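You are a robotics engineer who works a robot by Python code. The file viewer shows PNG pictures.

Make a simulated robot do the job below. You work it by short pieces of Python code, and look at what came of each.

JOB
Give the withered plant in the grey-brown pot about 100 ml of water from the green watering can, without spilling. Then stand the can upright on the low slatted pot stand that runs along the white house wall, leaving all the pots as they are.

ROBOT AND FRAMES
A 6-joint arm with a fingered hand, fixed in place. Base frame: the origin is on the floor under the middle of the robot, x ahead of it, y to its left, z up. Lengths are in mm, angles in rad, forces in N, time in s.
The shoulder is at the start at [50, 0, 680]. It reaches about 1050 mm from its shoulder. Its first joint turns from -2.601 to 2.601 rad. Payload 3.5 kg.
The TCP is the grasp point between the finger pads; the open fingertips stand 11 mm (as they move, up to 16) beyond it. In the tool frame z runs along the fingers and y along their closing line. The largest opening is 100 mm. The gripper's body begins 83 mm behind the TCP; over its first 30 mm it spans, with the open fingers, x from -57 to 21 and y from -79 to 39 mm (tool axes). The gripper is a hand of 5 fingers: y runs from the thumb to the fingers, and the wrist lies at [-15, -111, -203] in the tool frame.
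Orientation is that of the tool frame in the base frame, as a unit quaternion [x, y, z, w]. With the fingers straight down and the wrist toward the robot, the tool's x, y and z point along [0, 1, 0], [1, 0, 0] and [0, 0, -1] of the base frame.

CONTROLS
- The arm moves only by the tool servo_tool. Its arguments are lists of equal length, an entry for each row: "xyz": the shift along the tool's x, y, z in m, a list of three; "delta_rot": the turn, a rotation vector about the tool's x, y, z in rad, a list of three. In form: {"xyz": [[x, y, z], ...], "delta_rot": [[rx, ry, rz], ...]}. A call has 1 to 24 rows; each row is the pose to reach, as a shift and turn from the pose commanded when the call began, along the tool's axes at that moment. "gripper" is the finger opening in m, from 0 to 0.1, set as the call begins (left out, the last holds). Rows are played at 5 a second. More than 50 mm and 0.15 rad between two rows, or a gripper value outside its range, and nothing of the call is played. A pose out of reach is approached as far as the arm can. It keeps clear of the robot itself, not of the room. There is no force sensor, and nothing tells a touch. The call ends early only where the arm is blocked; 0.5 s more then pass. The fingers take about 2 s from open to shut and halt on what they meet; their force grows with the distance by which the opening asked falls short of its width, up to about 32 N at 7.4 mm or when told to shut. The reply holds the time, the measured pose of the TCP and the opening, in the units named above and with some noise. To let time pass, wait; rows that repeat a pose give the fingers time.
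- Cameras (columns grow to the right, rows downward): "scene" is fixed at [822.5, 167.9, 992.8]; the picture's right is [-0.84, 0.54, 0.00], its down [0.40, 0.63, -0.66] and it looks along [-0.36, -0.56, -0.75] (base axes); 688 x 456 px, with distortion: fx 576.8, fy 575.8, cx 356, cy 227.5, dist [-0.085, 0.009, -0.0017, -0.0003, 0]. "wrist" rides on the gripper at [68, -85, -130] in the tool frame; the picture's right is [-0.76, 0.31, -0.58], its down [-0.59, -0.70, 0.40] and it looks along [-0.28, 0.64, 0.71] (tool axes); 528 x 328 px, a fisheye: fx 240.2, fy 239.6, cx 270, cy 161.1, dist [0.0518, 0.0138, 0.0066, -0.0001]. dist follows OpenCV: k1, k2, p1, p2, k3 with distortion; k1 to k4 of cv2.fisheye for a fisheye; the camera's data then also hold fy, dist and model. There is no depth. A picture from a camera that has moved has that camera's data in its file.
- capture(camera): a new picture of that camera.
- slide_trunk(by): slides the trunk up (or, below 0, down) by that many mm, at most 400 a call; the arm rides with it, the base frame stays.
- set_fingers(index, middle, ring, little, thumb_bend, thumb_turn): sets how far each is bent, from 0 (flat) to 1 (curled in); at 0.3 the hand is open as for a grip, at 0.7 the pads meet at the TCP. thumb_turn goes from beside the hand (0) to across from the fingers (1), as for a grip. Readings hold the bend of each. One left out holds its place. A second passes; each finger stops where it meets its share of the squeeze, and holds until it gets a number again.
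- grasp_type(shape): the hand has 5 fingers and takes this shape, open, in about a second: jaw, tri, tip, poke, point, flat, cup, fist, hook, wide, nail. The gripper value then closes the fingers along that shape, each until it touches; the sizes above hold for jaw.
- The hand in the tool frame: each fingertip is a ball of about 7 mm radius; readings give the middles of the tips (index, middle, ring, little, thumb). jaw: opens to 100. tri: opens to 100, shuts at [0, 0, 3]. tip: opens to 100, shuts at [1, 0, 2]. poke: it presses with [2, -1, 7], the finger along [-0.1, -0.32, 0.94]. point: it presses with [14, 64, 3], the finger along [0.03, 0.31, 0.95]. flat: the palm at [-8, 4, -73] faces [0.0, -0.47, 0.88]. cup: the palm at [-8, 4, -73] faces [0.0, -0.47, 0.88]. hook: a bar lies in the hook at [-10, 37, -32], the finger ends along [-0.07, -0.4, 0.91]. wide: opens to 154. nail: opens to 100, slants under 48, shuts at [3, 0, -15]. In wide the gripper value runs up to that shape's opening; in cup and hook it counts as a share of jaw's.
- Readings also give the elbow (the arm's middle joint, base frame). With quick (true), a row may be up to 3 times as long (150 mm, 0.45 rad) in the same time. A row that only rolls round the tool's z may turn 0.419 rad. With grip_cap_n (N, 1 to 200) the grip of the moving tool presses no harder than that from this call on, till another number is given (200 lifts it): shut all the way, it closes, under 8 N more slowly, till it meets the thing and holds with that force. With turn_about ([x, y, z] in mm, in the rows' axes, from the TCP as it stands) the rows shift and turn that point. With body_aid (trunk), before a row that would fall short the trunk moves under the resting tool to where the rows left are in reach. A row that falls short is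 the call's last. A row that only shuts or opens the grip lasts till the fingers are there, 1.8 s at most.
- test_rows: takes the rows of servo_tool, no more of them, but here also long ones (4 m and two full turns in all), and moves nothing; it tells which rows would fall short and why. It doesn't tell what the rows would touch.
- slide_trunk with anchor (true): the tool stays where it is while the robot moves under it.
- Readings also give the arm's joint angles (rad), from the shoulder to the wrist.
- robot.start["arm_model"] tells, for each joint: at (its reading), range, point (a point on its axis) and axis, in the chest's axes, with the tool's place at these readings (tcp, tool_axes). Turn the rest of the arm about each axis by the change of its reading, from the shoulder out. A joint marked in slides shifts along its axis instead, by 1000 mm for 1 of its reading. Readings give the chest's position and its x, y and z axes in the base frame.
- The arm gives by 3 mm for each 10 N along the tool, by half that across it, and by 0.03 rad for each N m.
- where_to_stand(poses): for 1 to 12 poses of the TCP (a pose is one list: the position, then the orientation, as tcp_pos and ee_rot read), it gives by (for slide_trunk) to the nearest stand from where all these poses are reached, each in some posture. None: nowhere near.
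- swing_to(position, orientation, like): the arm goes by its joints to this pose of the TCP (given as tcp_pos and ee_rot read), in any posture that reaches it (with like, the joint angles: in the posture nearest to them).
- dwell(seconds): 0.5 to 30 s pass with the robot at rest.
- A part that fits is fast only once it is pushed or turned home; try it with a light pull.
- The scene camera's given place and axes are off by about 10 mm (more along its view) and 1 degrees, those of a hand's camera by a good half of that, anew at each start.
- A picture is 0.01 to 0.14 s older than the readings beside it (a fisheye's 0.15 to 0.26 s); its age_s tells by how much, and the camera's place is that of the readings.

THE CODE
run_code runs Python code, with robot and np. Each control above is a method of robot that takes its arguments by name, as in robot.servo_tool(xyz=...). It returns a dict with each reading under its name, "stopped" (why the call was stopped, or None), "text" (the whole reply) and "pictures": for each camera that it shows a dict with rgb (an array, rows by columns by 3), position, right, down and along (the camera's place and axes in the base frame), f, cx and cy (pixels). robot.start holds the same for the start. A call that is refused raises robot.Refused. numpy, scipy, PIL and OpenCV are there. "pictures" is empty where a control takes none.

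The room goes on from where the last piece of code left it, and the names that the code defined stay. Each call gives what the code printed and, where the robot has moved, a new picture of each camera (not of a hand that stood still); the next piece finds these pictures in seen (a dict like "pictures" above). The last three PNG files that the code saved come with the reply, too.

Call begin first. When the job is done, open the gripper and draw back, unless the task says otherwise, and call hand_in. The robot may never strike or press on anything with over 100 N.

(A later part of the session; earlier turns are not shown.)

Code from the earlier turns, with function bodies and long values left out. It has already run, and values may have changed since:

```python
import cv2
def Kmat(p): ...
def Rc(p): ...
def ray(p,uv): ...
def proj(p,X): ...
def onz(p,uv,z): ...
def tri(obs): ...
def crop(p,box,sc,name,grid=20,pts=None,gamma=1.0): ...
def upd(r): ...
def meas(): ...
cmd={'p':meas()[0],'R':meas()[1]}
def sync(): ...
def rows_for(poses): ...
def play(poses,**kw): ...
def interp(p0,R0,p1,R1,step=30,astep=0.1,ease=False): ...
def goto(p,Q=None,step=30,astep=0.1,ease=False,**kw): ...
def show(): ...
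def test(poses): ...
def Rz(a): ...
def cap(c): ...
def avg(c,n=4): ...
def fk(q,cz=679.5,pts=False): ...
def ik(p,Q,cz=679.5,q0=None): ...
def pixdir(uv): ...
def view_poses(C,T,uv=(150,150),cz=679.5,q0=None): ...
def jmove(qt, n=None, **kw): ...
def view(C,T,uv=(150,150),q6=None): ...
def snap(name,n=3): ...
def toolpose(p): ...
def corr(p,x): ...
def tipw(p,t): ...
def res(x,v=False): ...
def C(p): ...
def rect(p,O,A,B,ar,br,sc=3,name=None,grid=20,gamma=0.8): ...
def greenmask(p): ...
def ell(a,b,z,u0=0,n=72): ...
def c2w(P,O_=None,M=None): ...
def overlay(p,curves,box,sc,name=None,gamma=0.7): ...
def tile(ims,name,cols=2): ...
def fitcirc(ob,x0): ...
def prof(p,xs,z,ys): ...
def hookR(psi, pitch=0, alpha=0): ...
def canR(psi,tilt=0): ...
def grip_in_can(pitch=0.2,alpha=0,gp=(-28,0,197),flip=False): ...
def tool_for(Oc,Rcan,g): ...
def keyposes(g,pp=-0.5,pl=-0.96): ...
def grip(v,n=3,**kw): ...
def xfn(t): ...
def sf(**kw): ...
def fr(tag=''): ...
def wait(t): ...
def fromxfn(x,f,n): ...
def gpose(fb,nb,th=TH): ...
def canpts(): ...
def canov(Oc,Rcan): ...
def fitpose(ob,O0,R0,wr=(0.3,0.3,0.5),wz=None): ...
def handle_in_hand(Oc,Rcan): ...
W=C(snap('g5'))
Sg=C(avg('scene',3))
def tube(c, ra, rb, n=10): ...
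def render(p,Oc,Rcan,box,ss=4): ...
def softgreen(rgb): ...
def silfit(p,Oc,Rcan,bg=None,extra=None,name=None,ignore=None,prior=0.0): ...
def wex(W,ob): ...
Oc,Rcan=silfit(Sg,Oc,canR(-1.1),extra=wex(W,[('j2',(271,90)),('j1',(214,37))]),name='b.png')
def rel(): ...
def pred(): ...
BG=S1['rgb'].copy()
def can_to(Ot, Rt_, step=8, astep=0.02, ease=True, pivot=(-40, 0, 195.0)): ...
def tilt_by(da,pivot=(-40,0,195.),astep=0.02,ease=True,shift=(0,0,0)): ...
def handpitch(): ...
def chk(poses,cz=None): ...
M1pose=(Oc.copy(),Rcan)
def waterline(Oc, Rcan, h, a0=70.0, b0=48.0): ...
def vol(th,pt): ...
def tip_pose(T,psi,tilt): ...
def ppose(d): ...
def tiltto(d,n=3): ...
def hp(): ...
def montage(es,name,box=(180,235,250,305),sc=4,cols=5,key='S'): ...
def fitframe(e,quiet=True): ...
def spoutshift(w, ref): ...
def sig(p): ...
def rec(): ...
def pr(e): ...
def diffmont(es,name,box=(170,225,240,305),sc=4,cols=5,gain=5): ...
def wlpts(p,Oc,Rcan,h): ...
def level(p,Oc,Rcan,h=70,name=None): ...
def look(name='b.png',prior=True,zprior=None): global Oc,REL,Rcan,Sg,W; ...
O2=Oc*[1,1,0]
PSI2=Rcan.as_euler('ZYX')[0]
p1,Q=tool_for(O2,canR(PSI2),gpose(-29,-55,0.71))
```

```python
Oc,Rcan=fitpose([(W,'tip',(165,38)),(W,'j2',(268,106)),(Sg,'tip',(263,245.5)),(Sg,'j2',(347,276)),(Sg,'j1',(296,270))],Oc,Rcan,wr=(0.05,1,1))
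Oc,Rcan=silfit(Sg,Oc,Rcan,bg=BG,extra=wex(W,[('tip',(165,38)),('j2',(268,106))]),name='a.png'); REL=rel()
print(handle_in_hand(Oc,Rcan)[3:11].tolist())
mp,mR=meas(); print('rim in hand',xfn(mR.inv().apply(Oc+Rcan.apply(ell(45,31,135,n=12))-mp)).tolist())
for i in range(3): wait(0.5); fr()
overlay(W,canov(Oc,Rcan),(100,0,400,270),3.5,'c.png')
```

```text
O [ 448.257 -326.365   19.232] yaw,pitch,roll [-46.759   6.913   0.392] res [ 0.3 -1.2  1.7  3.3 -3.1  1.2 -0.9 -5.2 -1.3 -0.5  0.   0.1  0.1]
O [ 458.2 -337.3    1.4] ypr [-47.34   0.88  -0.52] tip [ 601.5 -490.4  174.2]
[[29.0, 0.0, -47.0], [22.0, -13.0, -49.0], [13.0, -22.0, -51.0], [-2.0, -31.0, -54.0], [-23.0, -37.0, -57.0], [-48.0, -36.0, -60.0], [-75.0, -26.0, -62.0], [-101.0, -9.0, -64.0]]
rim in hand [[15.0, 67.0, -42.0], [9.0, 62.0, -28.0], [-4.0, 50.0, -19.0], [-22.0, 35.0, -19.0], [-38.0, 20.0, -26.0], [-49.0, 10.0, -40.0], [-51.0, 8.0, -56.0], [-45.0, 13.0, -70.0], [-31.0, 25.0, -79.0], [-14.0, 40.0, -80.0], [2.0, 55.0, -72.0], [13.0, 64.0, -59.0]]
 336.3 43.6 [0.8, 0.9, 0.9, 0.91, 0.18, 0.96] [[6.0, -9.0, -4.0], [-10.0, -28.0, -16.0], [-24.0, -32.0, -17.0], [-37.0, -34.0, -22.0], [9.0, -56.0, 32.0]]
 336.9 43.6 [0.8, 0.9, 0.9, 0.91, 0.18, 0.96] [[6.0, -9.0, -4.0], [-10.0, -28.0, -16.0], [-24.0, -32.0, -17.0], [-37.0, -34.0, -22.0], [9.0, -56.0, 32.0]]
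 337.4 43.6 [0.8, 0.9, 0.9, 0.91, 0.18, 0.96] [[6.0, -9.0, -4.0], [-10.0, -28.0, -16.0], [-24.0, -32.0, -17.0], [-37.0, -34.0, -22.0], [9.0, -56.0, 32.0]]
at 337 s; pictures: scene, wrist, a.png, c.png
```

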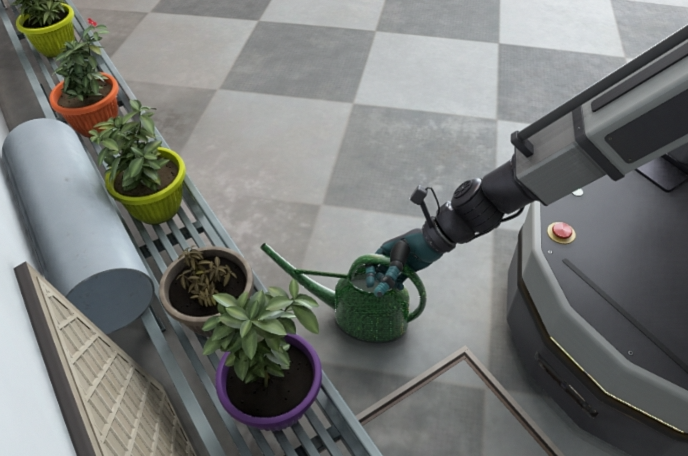

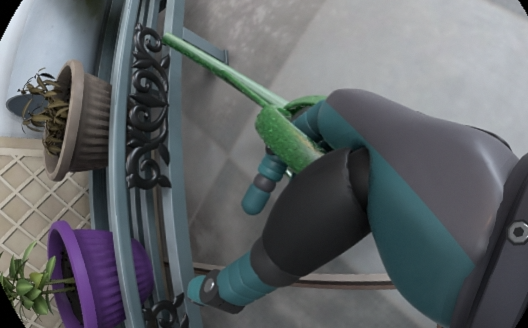

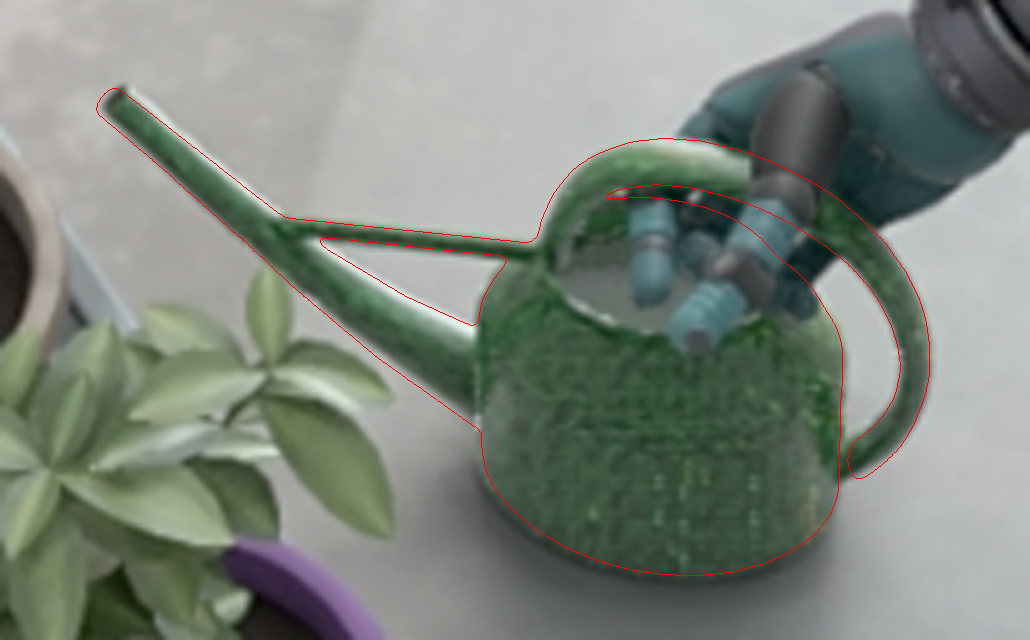

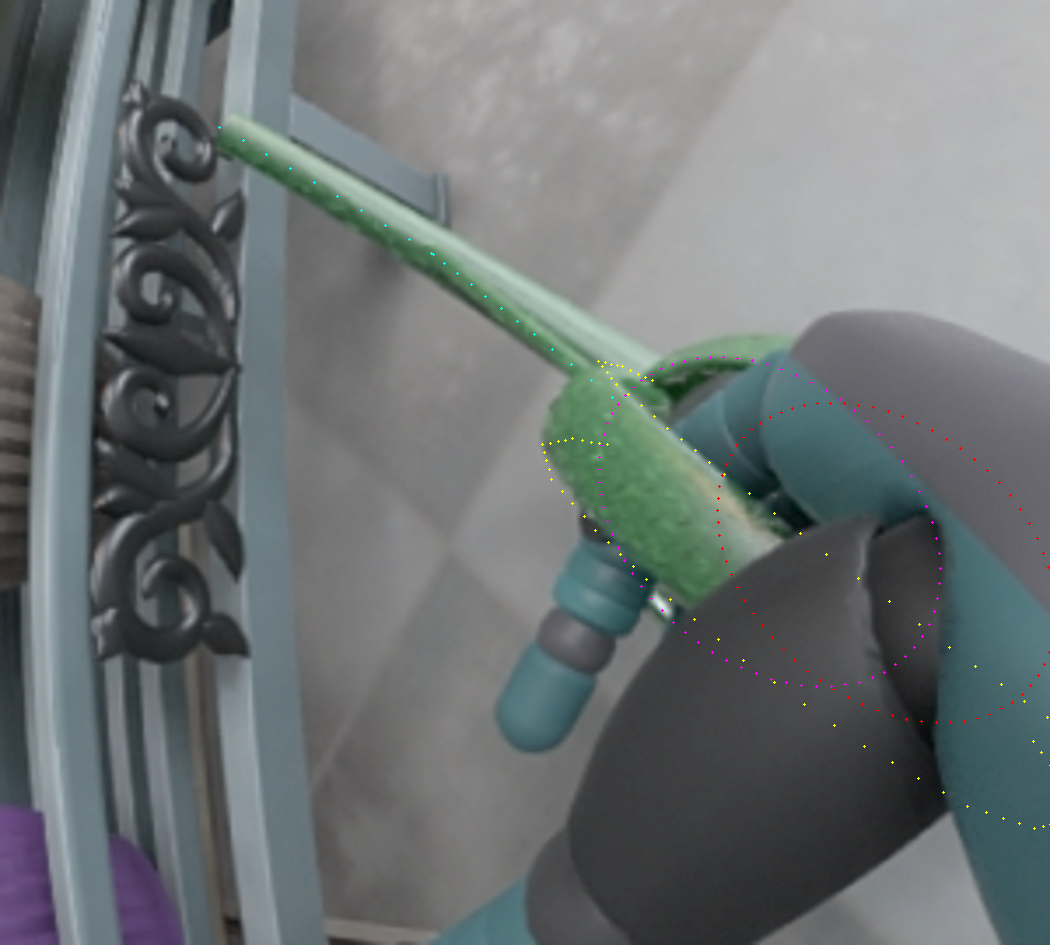

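```python
goto(cmd['p']-cmd['R'].apply(fromxfn(0,8,0)),step=2)
goto(cmd['p']-cmd['R'].apply(fromxfn(5,0,0)),step=1.5); wait(0.7); fr()
def look2(O0,R0,name='b.png',**kw):
    # start from a given can pose, trying several yaws
    global REL
    best=None; Sx=C(cap('scene'))
    for dy in (-.16,-.08,0,.08,.16):
        Rn=Rz(dy)*R0; On=O0+R0.apply([-45,0,190])-Rn.apply([-45,0,190])
        uv=proj(Sx,On+Rn.apply(np.linspace([120,0,78],[205,0,174],12))).round().astype(int)
        sc=cv2.GaussianBlur(softgreen(Sx['rgb']).clip(0,.2)*(softgreen(BG)<0.05),(0,0),3)[uv[:,1].clip(0,455),uv[:,0].clip(0,687)].sum()
        if best is None or sc>best[0]: best=(sc,On,Rn)
    mp,mR=meas(); REL=(mR.inv().apply(best[1]-mp),mR.inv()*best[2]); look(name=name,**kw)
look2(Oc,Rcan,prior=False,zprior=0,name='a.png'); print(handle_in_hand(Oc,Rcan)[3:11].tolist())
sf(index=1,middle=1,ring=1,little=1); wait(2); fr()
look2(Oc,Rcan,prior=False,zprior=0,name='b.png'); print(handle_in_hand(Oc,Rcan)[3:11].tolist())
```

```text
t 338.4 tcp [ 492.7 -297.8  182.9] err [ 0.128 -1.63   0.817] rot err [ 0.002 -0.001  0.004] open 43.2 q [0.773, 0.709, 0.0, 0.079, 1.759, -0.304, -0.037] chest z 743.3
t 339.7 tcp [ 489.8 -294.   180.6] err [-0.649 -0.971  1.776] rot err [-0.001 -0.001  0.   ] open 43.2 q [0.771, 0.7, 0.0, 0.079, 1.791, -0.305, -0.068] chest z 743.3
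 340.4 43.2 [0.79, 0.9, 0.9, 0.91, 0.18, 0.96] [[6.0, -9.0, -4.0], [-10.0, -28.0, -16.0], [-24.0, -32.0, -17.0], [-37.0, -34.0, -22.0], [9.0, -56.0, 32.0]]
pred [ 458.2 -337.3    1.4] [-47.34   0.88  -0.52]
O [ 451.  -330.3   -0. ] ypr [-47.08   0.76  -0.31] tip [ 594.2 -482.9  173.2]
[[25.0, 4.0, -49.0], [17.0, -10.0, -51.0], [9.0, -18.0, -53.0], [-6.0, -28.0, -56.0], [-28.0, -33.0, -59.0], [-52.0, -33.0, -62.0], [-79.0, -23.0, -65.0], [-105.0, -6.0, -66.0]]
 344.5 36.7 [0.85, 1.0, 1.0, 1.0, 0.19, 0.98] [[5.0, -21.0, -7.0], [-10.0, -38.0, -30.0], [-23.0, -43.0, -34.0], [-40.0, -45.0, -39.0], [9.0, -56.0, 32.0]]
pred [ 453.5 -327.9   -0. ] [-42.5    0.76  -0.31]
O [ 448.9 -325.8    0.1] ypr [-43.95   0.98  -0.03] tip [ 600.2 -471.4  172.5]
[[22.0, 1.0, -48.0], [14.0, -12.0, -51.0], [6.0, -21.0, -54.0], [-9.0, -30.0, -58.0], [-31.0, -36.0, -62.0], [-55.0, -35.0, -66.0], [-82.0, -25.0, -69.0], [-108.0, -8.0, -71.0]]
at 345 s; pictures: scene, wrist, a.png, b.png
```

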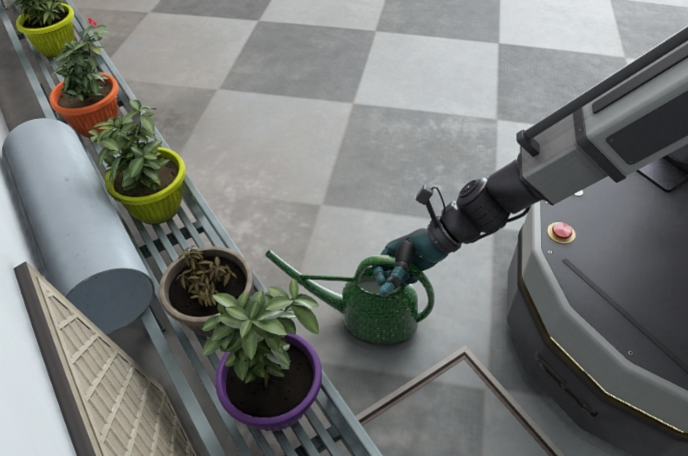

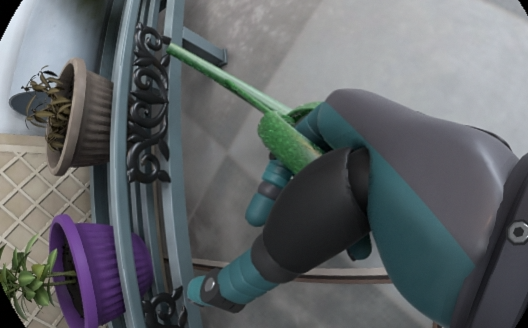

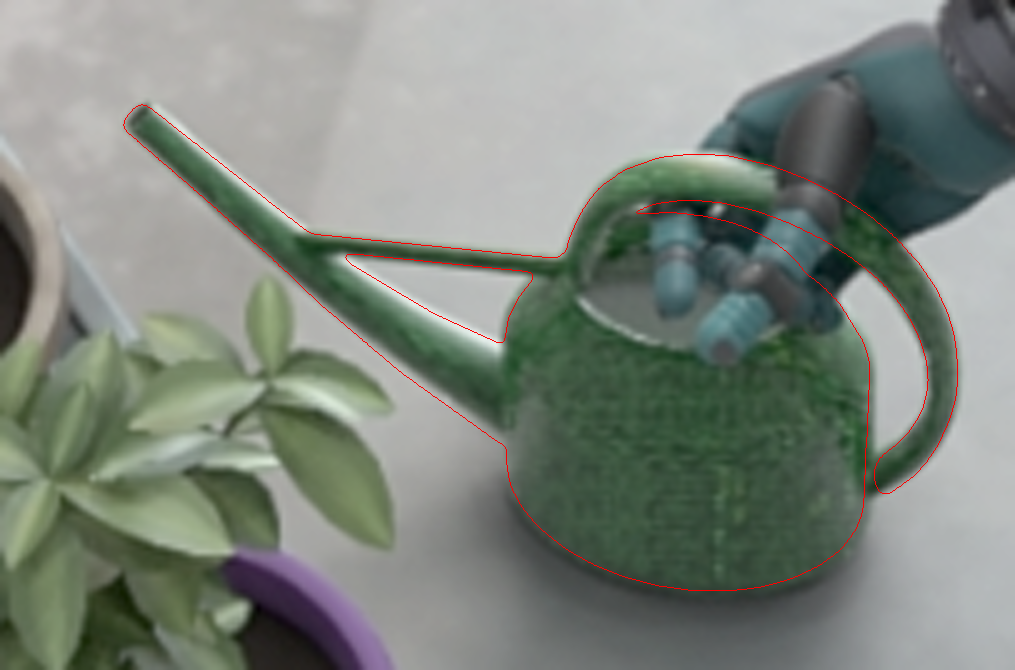

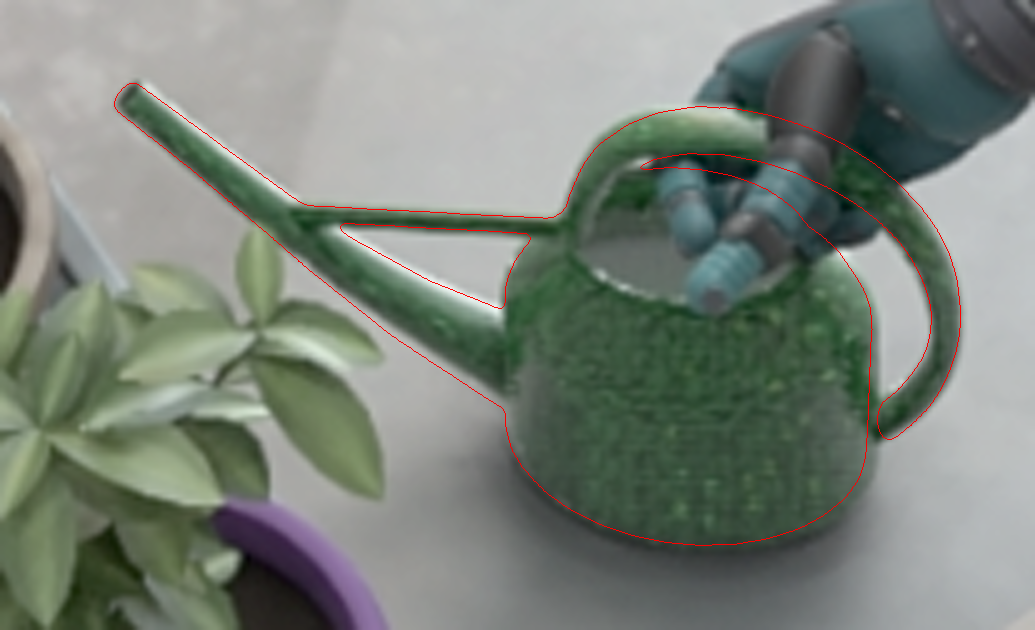

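```python
Ub=Rcan.apply([1,0,0])*[1,1,0]
goto(cmd['p']-Ub*12+[0,0,1],step=1.5); wait(0.7); fr()
look2(Oc,Rcan,prior=False,name='a.png'); print(handle_in_hand(Oc,Rcan)[3:11].tolist())
crop(W,(100,0,400,270),3.5,'c.png',gamma=0.7)
```

```text
t 346.8 tcp [ 481.5 -284.6  180.6] err [-0.311  0.102  0.776] rot err [ 0.    -0.002  0.003] open 36.0 q [0.77, 0.682, 0.0, 0.07, 1.848, -0.309, -0.127] chest z 743.3
 347.5 36.5 [0.87, 1.0, 1.0, 1.0, 0.09, 0.96] [[4.0, -23.0, -8.0], [-10.0, -38.0, -30.0], [-23.0, -43.0, -34.0], [-40.0, -45.0, -39.0], [9.0, -56.0, 32.0]]
pred [ 448.9 -325.8    0.1] [-43.95   0.98  -0.03]
O [ 437.1 -316.1    0.8] ypr [-44.93   2.61  -0.86] tip [ 591.  -465.9  167.2]
[[24.0, 3.0, -48.0], [17.0, -11.0, -50.0], [9.0, -20.0, -53.0], [-6.0, -30.0, -56.0], [-27.0, -36.0, -60.0], [-52.0, -36.0, -64.0], [-79.0, -27.0, -67.0], [-105.0, -11.0, -69.0]]
at 347 s; pictures: scene, wrist, a.png, c.png
```

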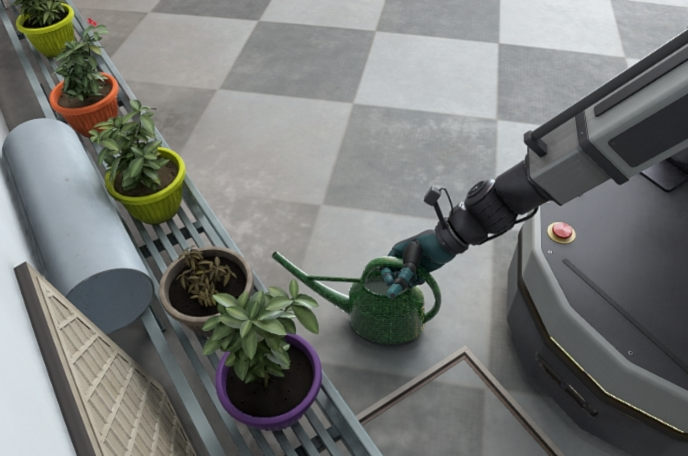

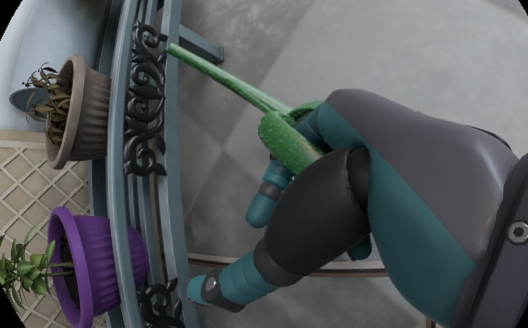

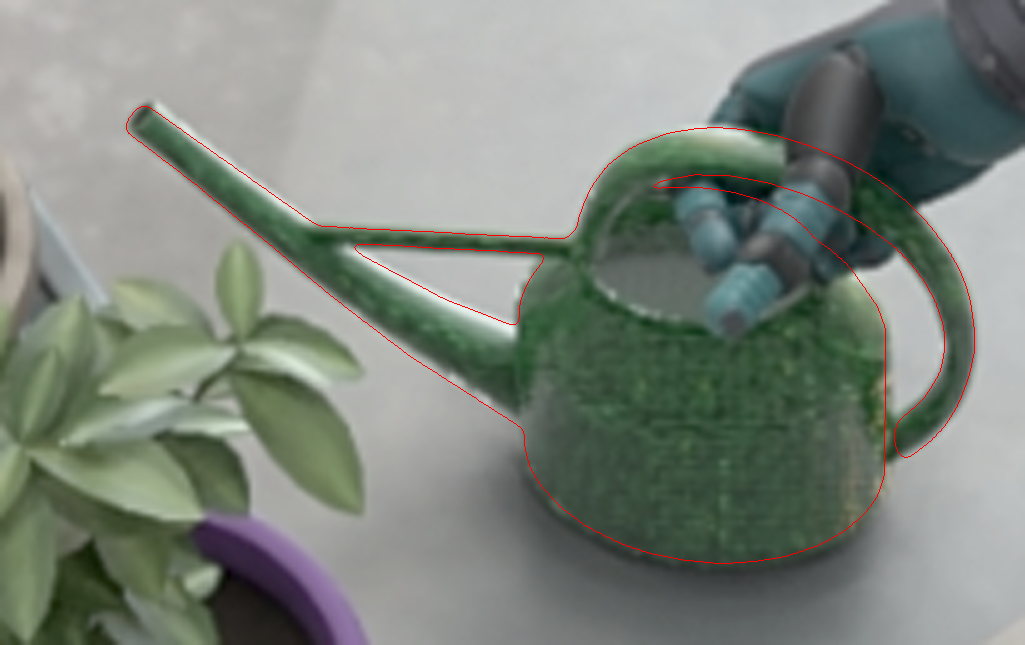

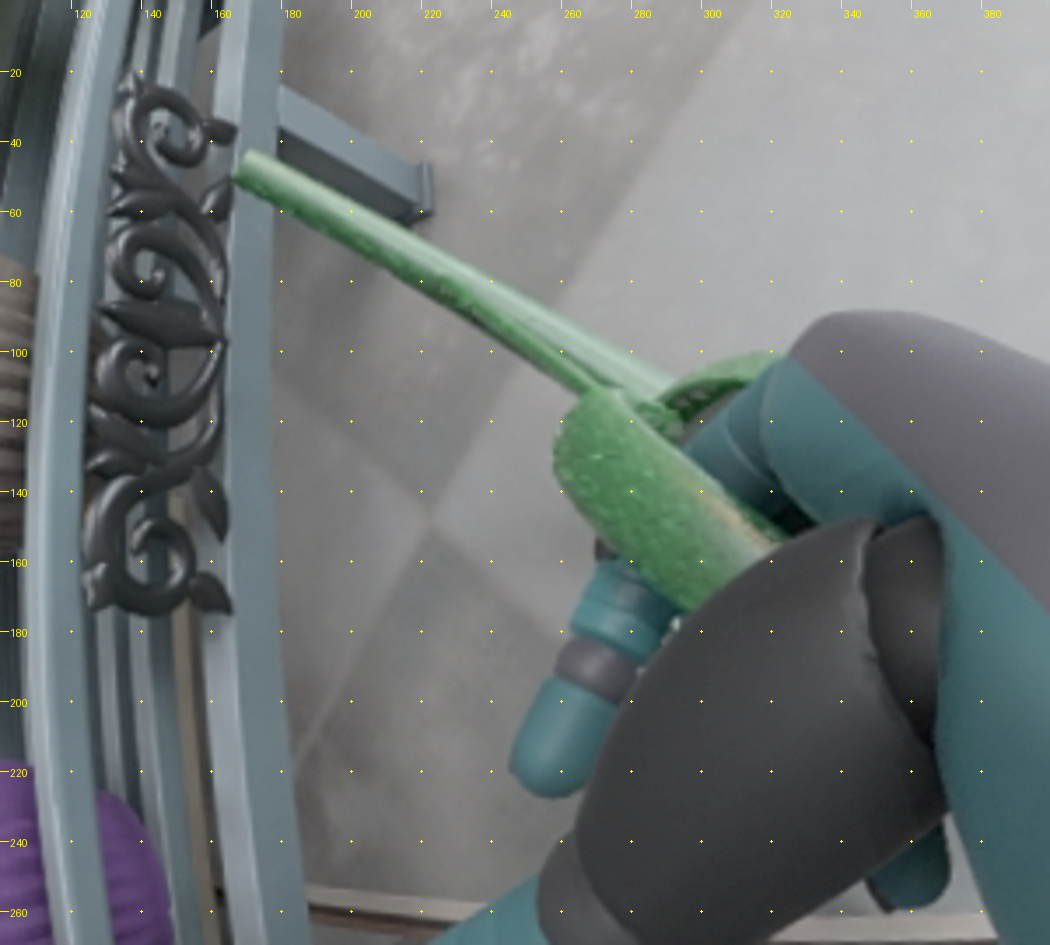

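```python
sf(index=0.78,middle=0.8,ring=0.8,little=0.8); wait(0.7); fr()
goto(cmd['p']-[0,0,6],step=1.5); wait(0.7)
look2(Oc,Rcan,prior=False,zprior=0,name='a.png'); print(handle_in_hand(Oc,Rcan)[3:11].tolist())
def axes_in_can():
    mp,mR=meas(); return Rcan.inv().apply(mp+mR.apply([fromxfn(6,-2,-55),fromxfn(-41,-13,-58)])-Oc).round(1).tolist()
print(axes_in_can())
Ub=Rcan.apply([1,0,0])*[1,1,0]
goto(cmd['p']-Ub*8,step=1.5); wait(0.7); fr()
look2(Oc,Rcan,prior=False,zprior=0,name='b.png'); print(handle_in_hand(Oc,Rcan)[3:11].tolist()); print(axes_in_can())
```

```text
349.4 33.9 [0.84, 0.8, 0.8, 0.87, 0.18, 0.96] [[4.0, -21.0, -3.0], [-9.0, -11.0, -4.0], [-26.0, -15.0, -6.0], [-35.0, -30.0, -18.0], [9.0, -56.0, 32.0]]
t 350.7 tcp [ 480.6 -284.4  175.7] err [-1.211  0.302  1.876] rot err [-0.004  0.001 -0.001] open 41.8 q [0.766, 0.677, 0.0, 0.073, 1.873, -0.302, -0.154] chest z 743.4
pred [ 437.1 -316.1    0.8] [-44.93   2.61  -0.86]
O [ 446.2 -315.1    0. ] ypr [-43.75  -0.08  -0.2 ] tip [ 596.  -457.6  176.3]
[[24.0, -3.0, -43.0], [16.0, -16.0, -46.0], [8.0, -25.0, -49.0], [-7.0, -34.0, -52.0], [-28.0, -39.0, -57.0], [-53.0, -38.0, -60.0], [-79.0, -28.0, -63.0], [-105.0, -10.0, -65.0]]
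[[-4.6, -9.1, 181.3], [-47.0, -3.0, 159.0]]
t 353.1 tcp [ 474.2 -279.3  176.4] err [-1.832 -0.13   2.576] rot err [-0.005  0.004  0.002] open 44.1 q [0.768, 0.667, 0.0, 0.068, 1.899, -0.304, -0.185] chest z 743.3
 353.8 44.1 [0.79, 0.8, 0.8, 0.78, 0.26, 0.98] [[5.0, -9.0, -0.0], [-9.0, -11.0, -4.0], [-26.0, -15.0, -6.0], [-39.0, -12.0, -14.0], [9.0, -59.0, 33.0]]
pred [ 446.2 -315.1    0. ] [-43.75  -0.08  -0.2 ]
O [ 446.1 -315.    -0.1] ypr [-43.88   0.01  -0.24] tip [ 595.8 -458.   175.9]
[[30.0, 3.0, -40.0], [22.0, -11.0, -43.0], [14.0, -19.0, -46.0], [-2.0, -28.0, -50.0], [-23.0, -33.0, -54.0], [-48.0, -32.0, -58.0], [-74.0, -22.0, -60.0], [-100.0, -4.0, -62.0]]
[[-12.7, -10.0, 182.2], [-55.2, -4.1, 159.9]]
at 354 s; pictures: scene, wrist, a.png, b.png
```

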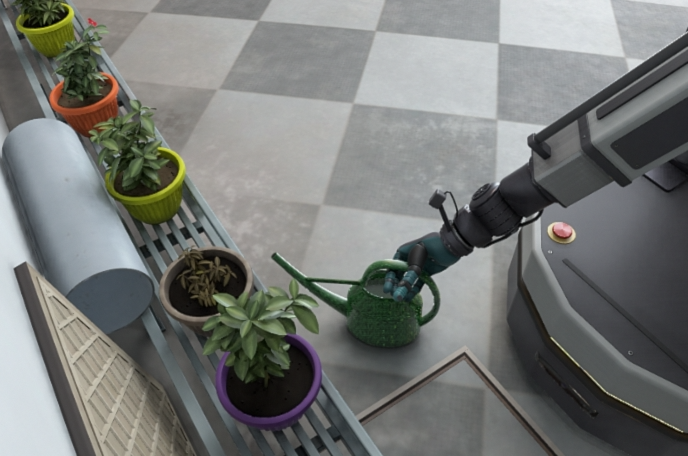

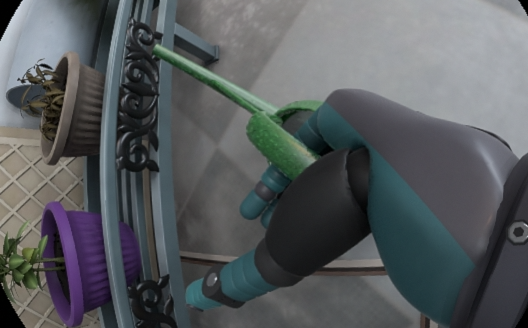

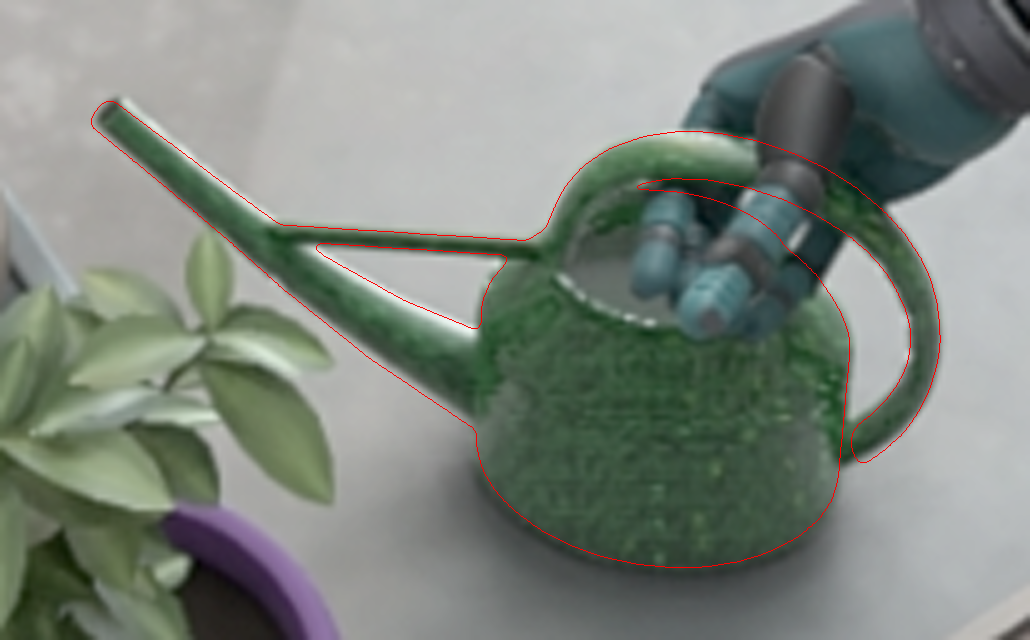

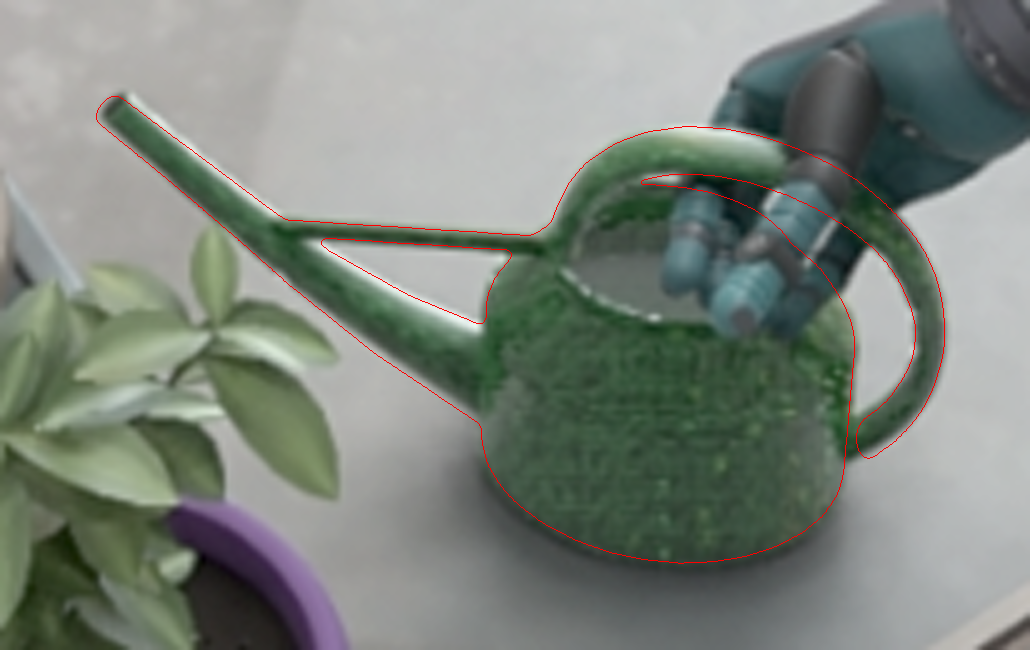

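```python
upd(robot.slide_trunk(by=-35,anchor=True)); show()
pv=cmd['p']+cmd['R'].apply(fromxfn(-41,-25,-58)); Q=Rz(np.radians(6))
p1=pv+Q.apply(cmd['p']-pv)-Ub*7; print(test([(p1,Q*cmd['R'])]))
goto(p1,Q*cmd['R'],step=1.5,astep=0.02); wait(0.7)
look2(Oc,Rcan,prior=False,zprior=0,name='a.png'); print(handle_in_hand(Oc,Rcan)[3:11].tolist()); print(axes_in_can())
sf(index=1,middle=1,ring=1,little=1); wait(2.5); fr()
look2(Oc,Rcan,prior=False,name='b.png'); print(handle_in_hand(Oc,Rcan)[3:11].tolist()); print(axes_in_can())
```

```text
t 355.1 tcp [ 473.8 -279.6  176.5] err [-2.232 -0.43   2.676] rot err [-0.005  0.004  0.002] open 44.1 q [0.77, 0.712, 0.0, 0.038, 1.756, -0.295, -0.035] chest z 706.0
every row is in reach
fingertips at the last pose, as now bent (base frame): [[467.0, -265.0, 186.0], [457.0, -259.0, 178.0], [446.0, -249.0, 171.0], [434.0, -247.0, 159.0], [474.0, -222.0, 226.0]]
t 357.6 tcp [ 470.2 -267.5  174.9] err [-1.076 -1.004  1.076] rot err [-0.008 -0.    -0.004] open 44.1 q [0.799, 0.709, 0.0, 0.038, 1.641, -0.38, -0.019] chest z 706.0
pred [ 446.1 -315.    -0.1] [-43.88   0.01  -0.24]
O [ 445.2 -314.    -0.3] ypr [-45.33   0.09  -0.34] tip [ 591.6 -460.7  175.4]
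[[35.0, 6.0, -47.0], [27.0, -7.0, -48.0], [19.0, -16.0, -49.0], [4.0, -25.0, -51.0], [-18.0, -31.0, -52.0], [-43.0, -30.0, -54.0], [-70.0, -20.0, -55.0], [-95.0, -3.0, -56.0]]
[[-17.3, -5.7, 181.0], [-60.1, -5.2, 158.4]]
 362.1 42.9 [0.79, 1.0, 1.0, 1.0, 0.18, 0.96] [[4.0, -9.0, -3.0], [-10.0, -39.0, -31.0], [-23.0, -43.0, -34.0], [-40.0, -44.0, -38.0], [8.0, -55.0, 31.0]]
pred [ 447.7 -311.5   -0.3] [-40.75   0.09  -0.34]
O [ 447.2 -310.3    8.5] ypr [-41.95  -0.55  -1.07] tip [ 602.1 -445.1  186.5]
[[38.0, -3.0, -40.0], [30.0, -16.0, -42.0], [21.0, -25.0, -44.0], [6.0, -34.0, -47.0], [-16.0, -39.0, -50.0], [-40.0, -38.0, -52.0], [-67.0, -28.0, -54.0], [-92.0, -10.0, -56.0]]
[[-14.5, -11.1, 172.5], [-57.5, -7.8, 150.5]]
at 362 s; pictures: scene, wrist, a.png, b.png
```

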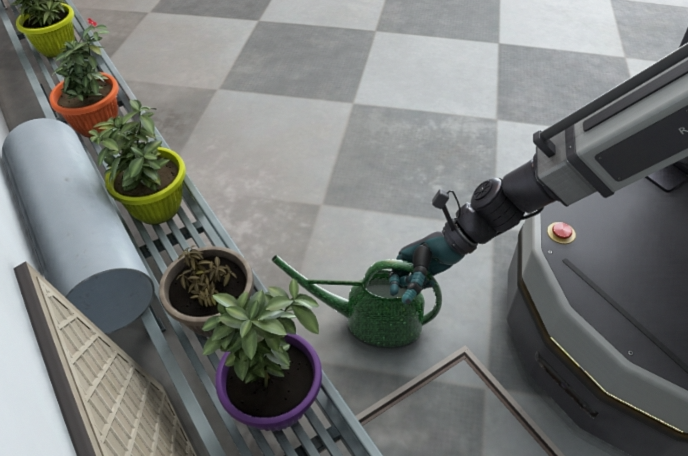

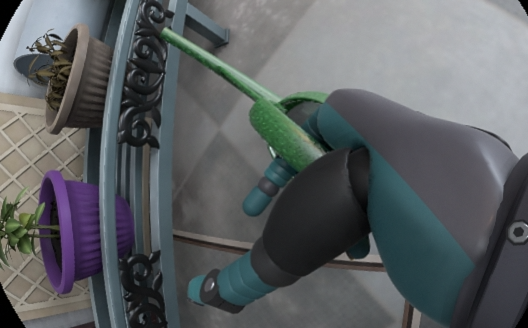

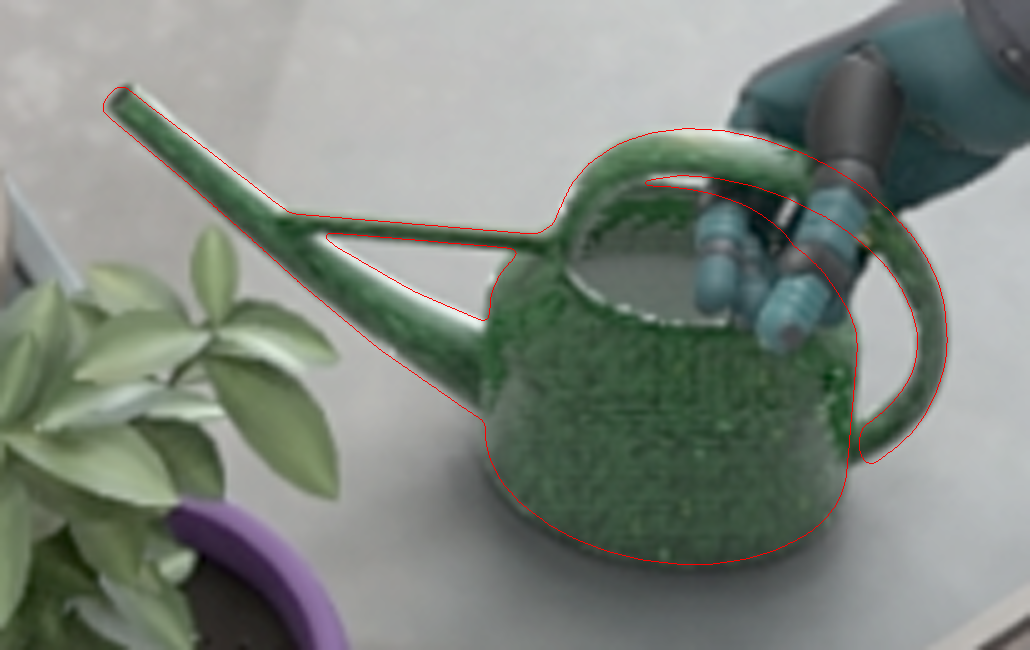

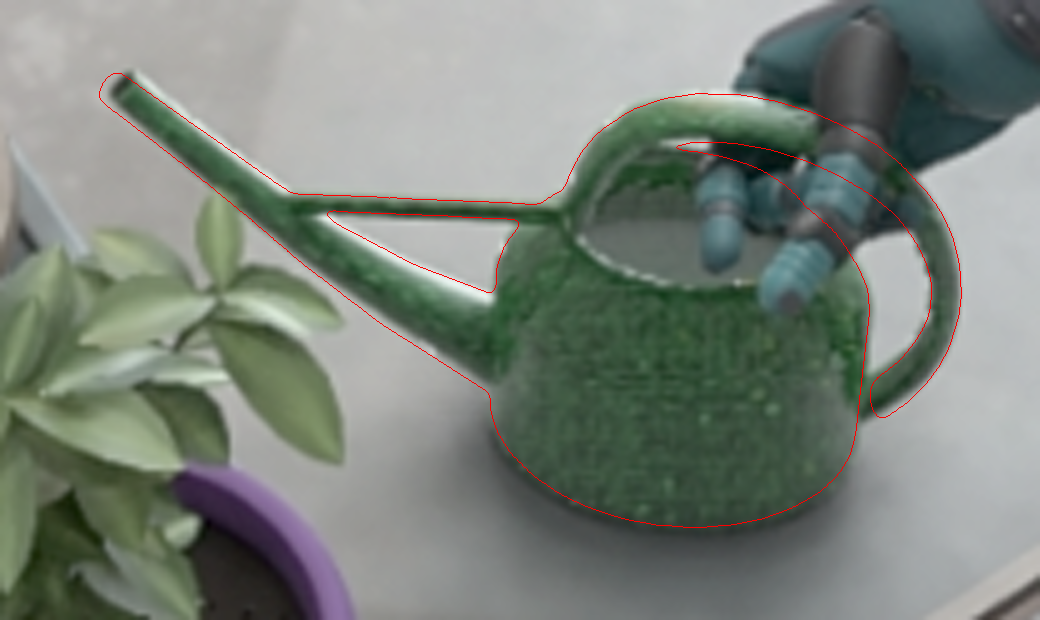

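```python
sf(index=1); wait(1.5); fr()
look(prior=False,zprior=0,name='a.png'); print(axes_in_can())
tilt_by(np.radians(12),pivot=(-45,0,190),astep=0.015,shift=(-4,4,34)); wait(1.5); fr()
look2(*pred()); print(handle_in_hand(Oc,Rcan)[3:11].tolist()); print(axes_in_can())
```

```text
364.9 40.9 [0.86, 1.0, 1.0, 0.99, 0.18, 0.98] [[3.0, -20.0, -11.0], [-10.0, -39.0, -31.0], [-23.0, -43.0, -34.0], [-40.0, -42.0, -38.0], [9.0, -56.0, 31.0]]
pred [ 447.  -310.2    8.6] [-41.95  -0.55  -1.07]
O [ 443.8 -313.4   -0.1] ypr [-41.88  -0.15  -0.19] tip [ 597.9 -450.8  176.4]
[[-15.4, -3.9, 181.3], [-58.2, -0.9, 158.9]]
t 369.4 tcp [ 463.4 -260.2  201.6] err [-0.842 -0.423  0.642] rot err [-0.003 -0.013 -0.   ] open 42.6 q [0.798, 0.812, 0.0, 0.014, 0.963, -0.466, 0.716] chest z 706.0
 371.0 42.3 [0.86, 1.0, 1.0, 0.99, 0.2, 0.98] [[5.0, -20.0, -13.0], [-10.0, -39.0, -31.0], [-23.0, -44.0, -35.0], [-40.0, -43.0, -36.0], [9.0, -56.0, 31.0]]
pred [ 413.4 -280.3   26.7] [-41.66  11.33   0.86]
O [ 402.3 -286.9   20.7] ypr [-41.2   11.92  -2.56] tip [ 587.1 -438.3  150. ]
[[29.0, 10.0, -48.0], [21.0, -4.0, -50.0], [13.0, -12.0, -52.0], [-3.0, -22.0, -55.0], [-24.0, -27.0, -58.0], [-49.0, -26.0, -62.0], [-75.0, -16.0, -65.0], [-101.0, 1.0, -68.0]]
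[[-14.6, -2.8, 187.7], [-57.2, 1.8, 165.2]]
at 371 s; pictures: scene, wrist, a.png, b.png
```

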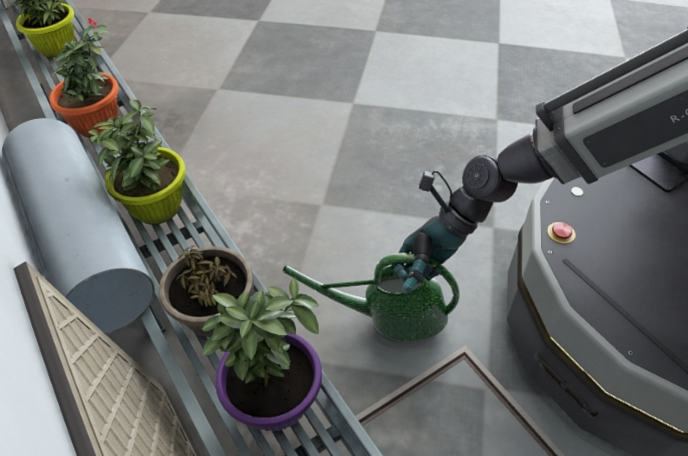

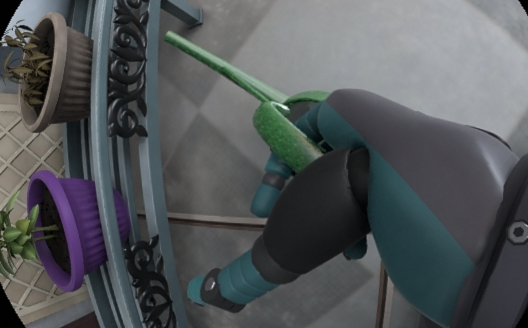

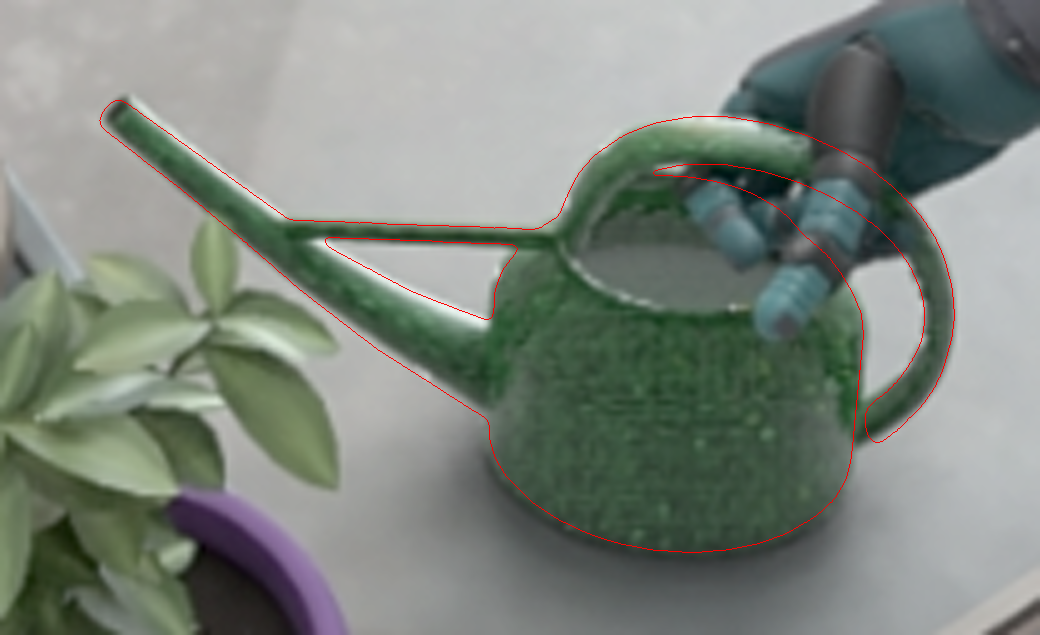

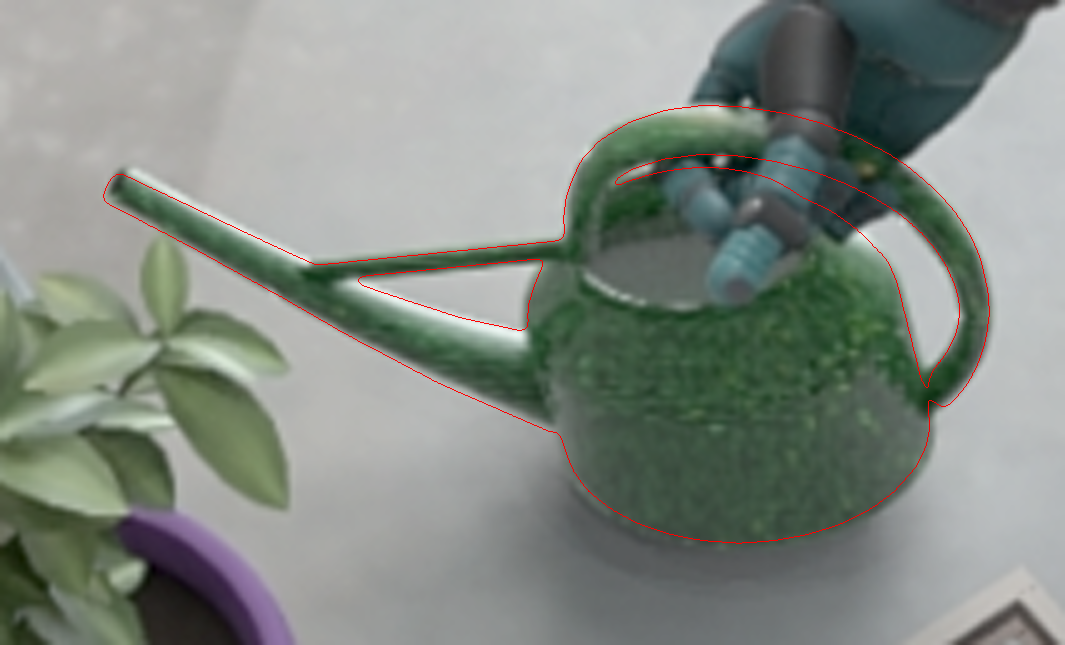

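```python
upd(robot.slide_trunk(by=90)); upd(robot.slide_trunk(by=90)); sync(); show(); wait(1); look(); fr()
path=can_to(M1pose[0],canR(np.radians(-58),np.radians(11)),step=8,astep=0.025); e=chk(path)
if e<0.01:
    play(path); show(); wait(2); look(); fr(); print(axes_in_can())
    M3=C(avg('scene',10)); M3pose=(Oc.copy(),Rcan); level(M3,*M3pose,name='a.png')
```

```text
t 374.3 tcp [ 464.1 -258.7  381.6] err [0. 0. 0.] rot err [0. 0. 0.] open 42.2 q [0.796, 0.813, 0.0, 0.016, 0.948, -0.469, 0.733] chest z 886.6
pred [ 401.3 -284.6  201.7] [-41.18  12.45  -2.68]
O [ 401.7 -288.7  201.9] ypr [-41.57  12.16  -3.63] tip [ 588.2 -439.2  330. ]
 375.4 42.4 [0.86, 1.0, 1.0, 0.97, 0.2, 0.98] [[5.0, -20.0, -13.0], [-10.0, -39.0, -31.0], [-23.0, -43.0, -33.0], [-39.0, -40.0, -33.0], [9.0, -56.0, 31.0]]
    ([0.79, 0.81, 0.0, 0.01, 0.95, -0.47, 0.74], np.float64(0.0))
    ([0.77, 0.81, 0.0, 0.01, 0.96, -0.44, 0.76], np.float64(0.0))
    ([0.74, 0.8, 0.0, 0.01, 0.99, -0.39, 0.8], np.float64(0.0))
    ([0.69, 0.79, 0.0, 0.01, 1.01, -0.32, 0.87], np.float64(0.0))
    ([0.64, 0.77, 0.0, 0.01, 1.03, -0.24, 0.95], np.float64(0.0))
    ([0.59, 0.77, 0.0, 0.01, 1.01, -0.18, 1.05], np.float64(0.0))
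    ([0.56, 0.76, 0.0, 0.02, 0.97, -0.15, 1.14], np.float64(0.0))
    ([0.56, 0.76, 0.0, 0.02, 0.96, -0.14, 1.16], np.float64(0.0))
t 380.1 tcp [ 505.9 -231.3  372.1] err [ 1.238 -0.858  0.116] rot err [-0.005 -0.001 -0.001] open 42.4 q [0.562, 0.766, 0.0, 0.017, 0.932, -0.141, 1.182] chest z 886.6
pred [ 448.6 -239.8  187.9] [-57.89  10.85  -0.27]
O [ 441.3 -243.4  187.5] ypr [-58.5   11.34  -2.76] tip [ 572.6 -441.4  319.1]
 382.1 42.4 [0.86, 1.0, 1.0, 0.97, 0.17, 0.98] [[5.0, -20.0, -13.0], [-10.0, -39.0, -31.0], [-23.0, -43.0, -34.0], [-39.0, -41.0, -35.0], [9.0, -56.0, 31.0]]
[[-17.5, -2.8, 187.6], [-60.1, 2.5, 165.2]]
level 64.92 n 21 rms 0.38 vol 680
at 383 s; pictures: scene, wrist, b.png, a.png
```

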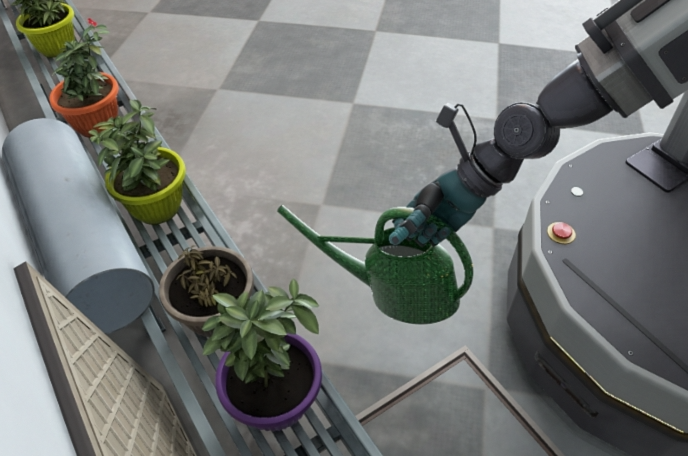

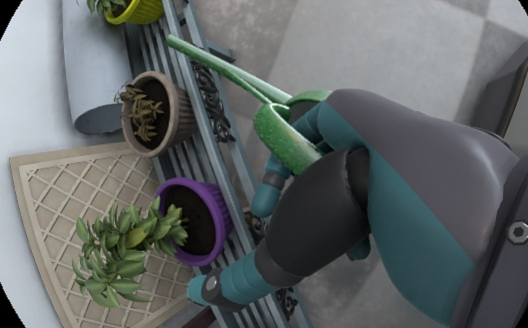

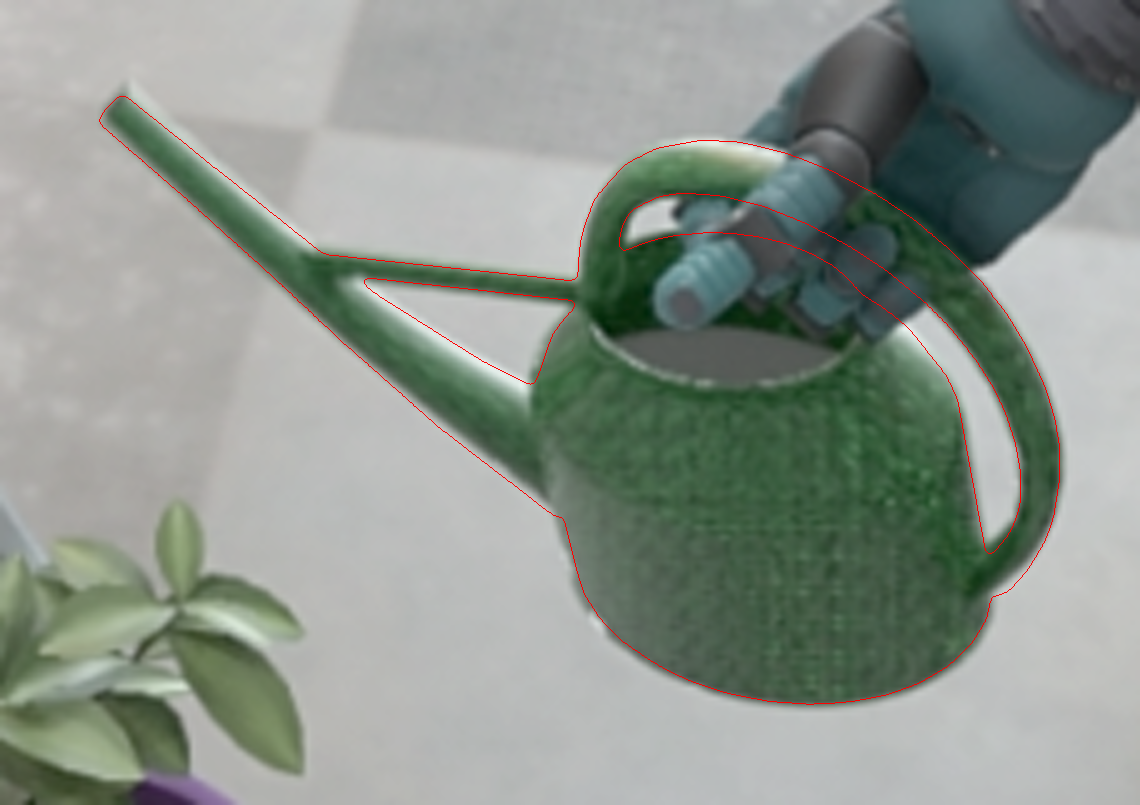

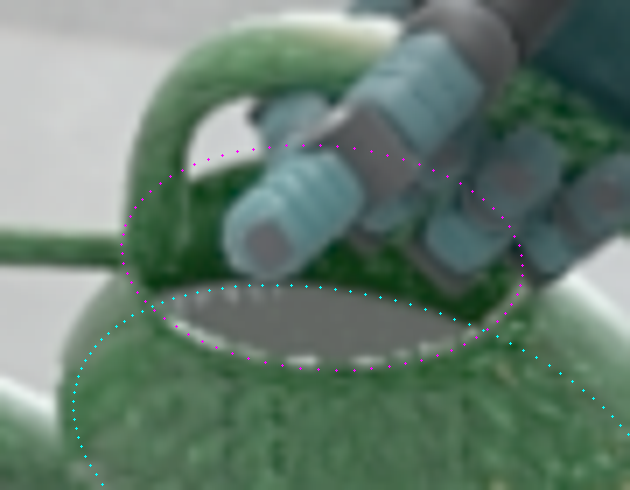

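```python
def measure(n=6,name=None):
    global Oc,Rcan,REL,Sg,W
    Sg=C(avg('scene',n)); W=C(cap('wrist')); Op,Rp=pred(); mp,mR=meas(); hpnt=np.array([-54,0,187.])
    def exx(On,Rn):
        t=mR.inv().apply(On+Rn.apply(hpnt)-mp); return np.array([(-.471*t[1]+.882*t[2]+57)*1.0,(.882*t[1]+.471*t[2]+29)*0.5])
    Oc,Rcan=silfit(Sg,Op,Rp,bg=BG,extra=exx); REL=rel()
    return level(Sg,Oc,Rcan,h=67,name=name)
w0=cap('wrist')
for i in range(8): wait(0.5); print(spoutshift(cap('wrist'),w0),end=' ')
print(); ims=[]
for i in range(4): wait(2); ims.append(measure())
tile(ims,'a.png'); fr()
```

```text
[ 0.6 -2. ] [-0.8  0.4] [-0.2  0.2] [-1.2  0.8] [-0.6  0.4] [-1.   0.8] [-0.6  0.4] [-1.2  1.6] 
O [ 446.9 -235.2  188.8] ypr [-56.28  12.19  -0.23] tip [ 580.5 -434.   317.2]
level 69.09 n 25 rms 0.24 vol 723
O [ 446.6 -239.   188.3] ypr [-56.83  11.23  -1.09] tip [ 579.2 -435.8  320.6]
level 69.66 n 25 rms 0.44 vol 728
O [ 447.9 -235.9  188.7] ypr [-56.01  11.69  -0.28] tip [ 581.9 -433.   319.2]
level 69.91 n 25 rms 0.22 vol 731
O [ 448.  -237.6  188.4] ypr [-56.29  11.28  -0.54] tip [ 581.2 -434.2  320.5]
level 69.58 n 25 rms 0.3 vol 727
 396.3 42.9 [0.86, 1.0, 1.0, 0.98, 0.1, 0.96] [[5.0, -18.0, -13.0], [-10.0, -39.0, -31.0], [-23.0, -43.0, -34.0], [-40.0, -41.0, -35.0], [9.0, -56.0, 31.0]]
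at 397 s; pictures: scene, wrist, a.png
```

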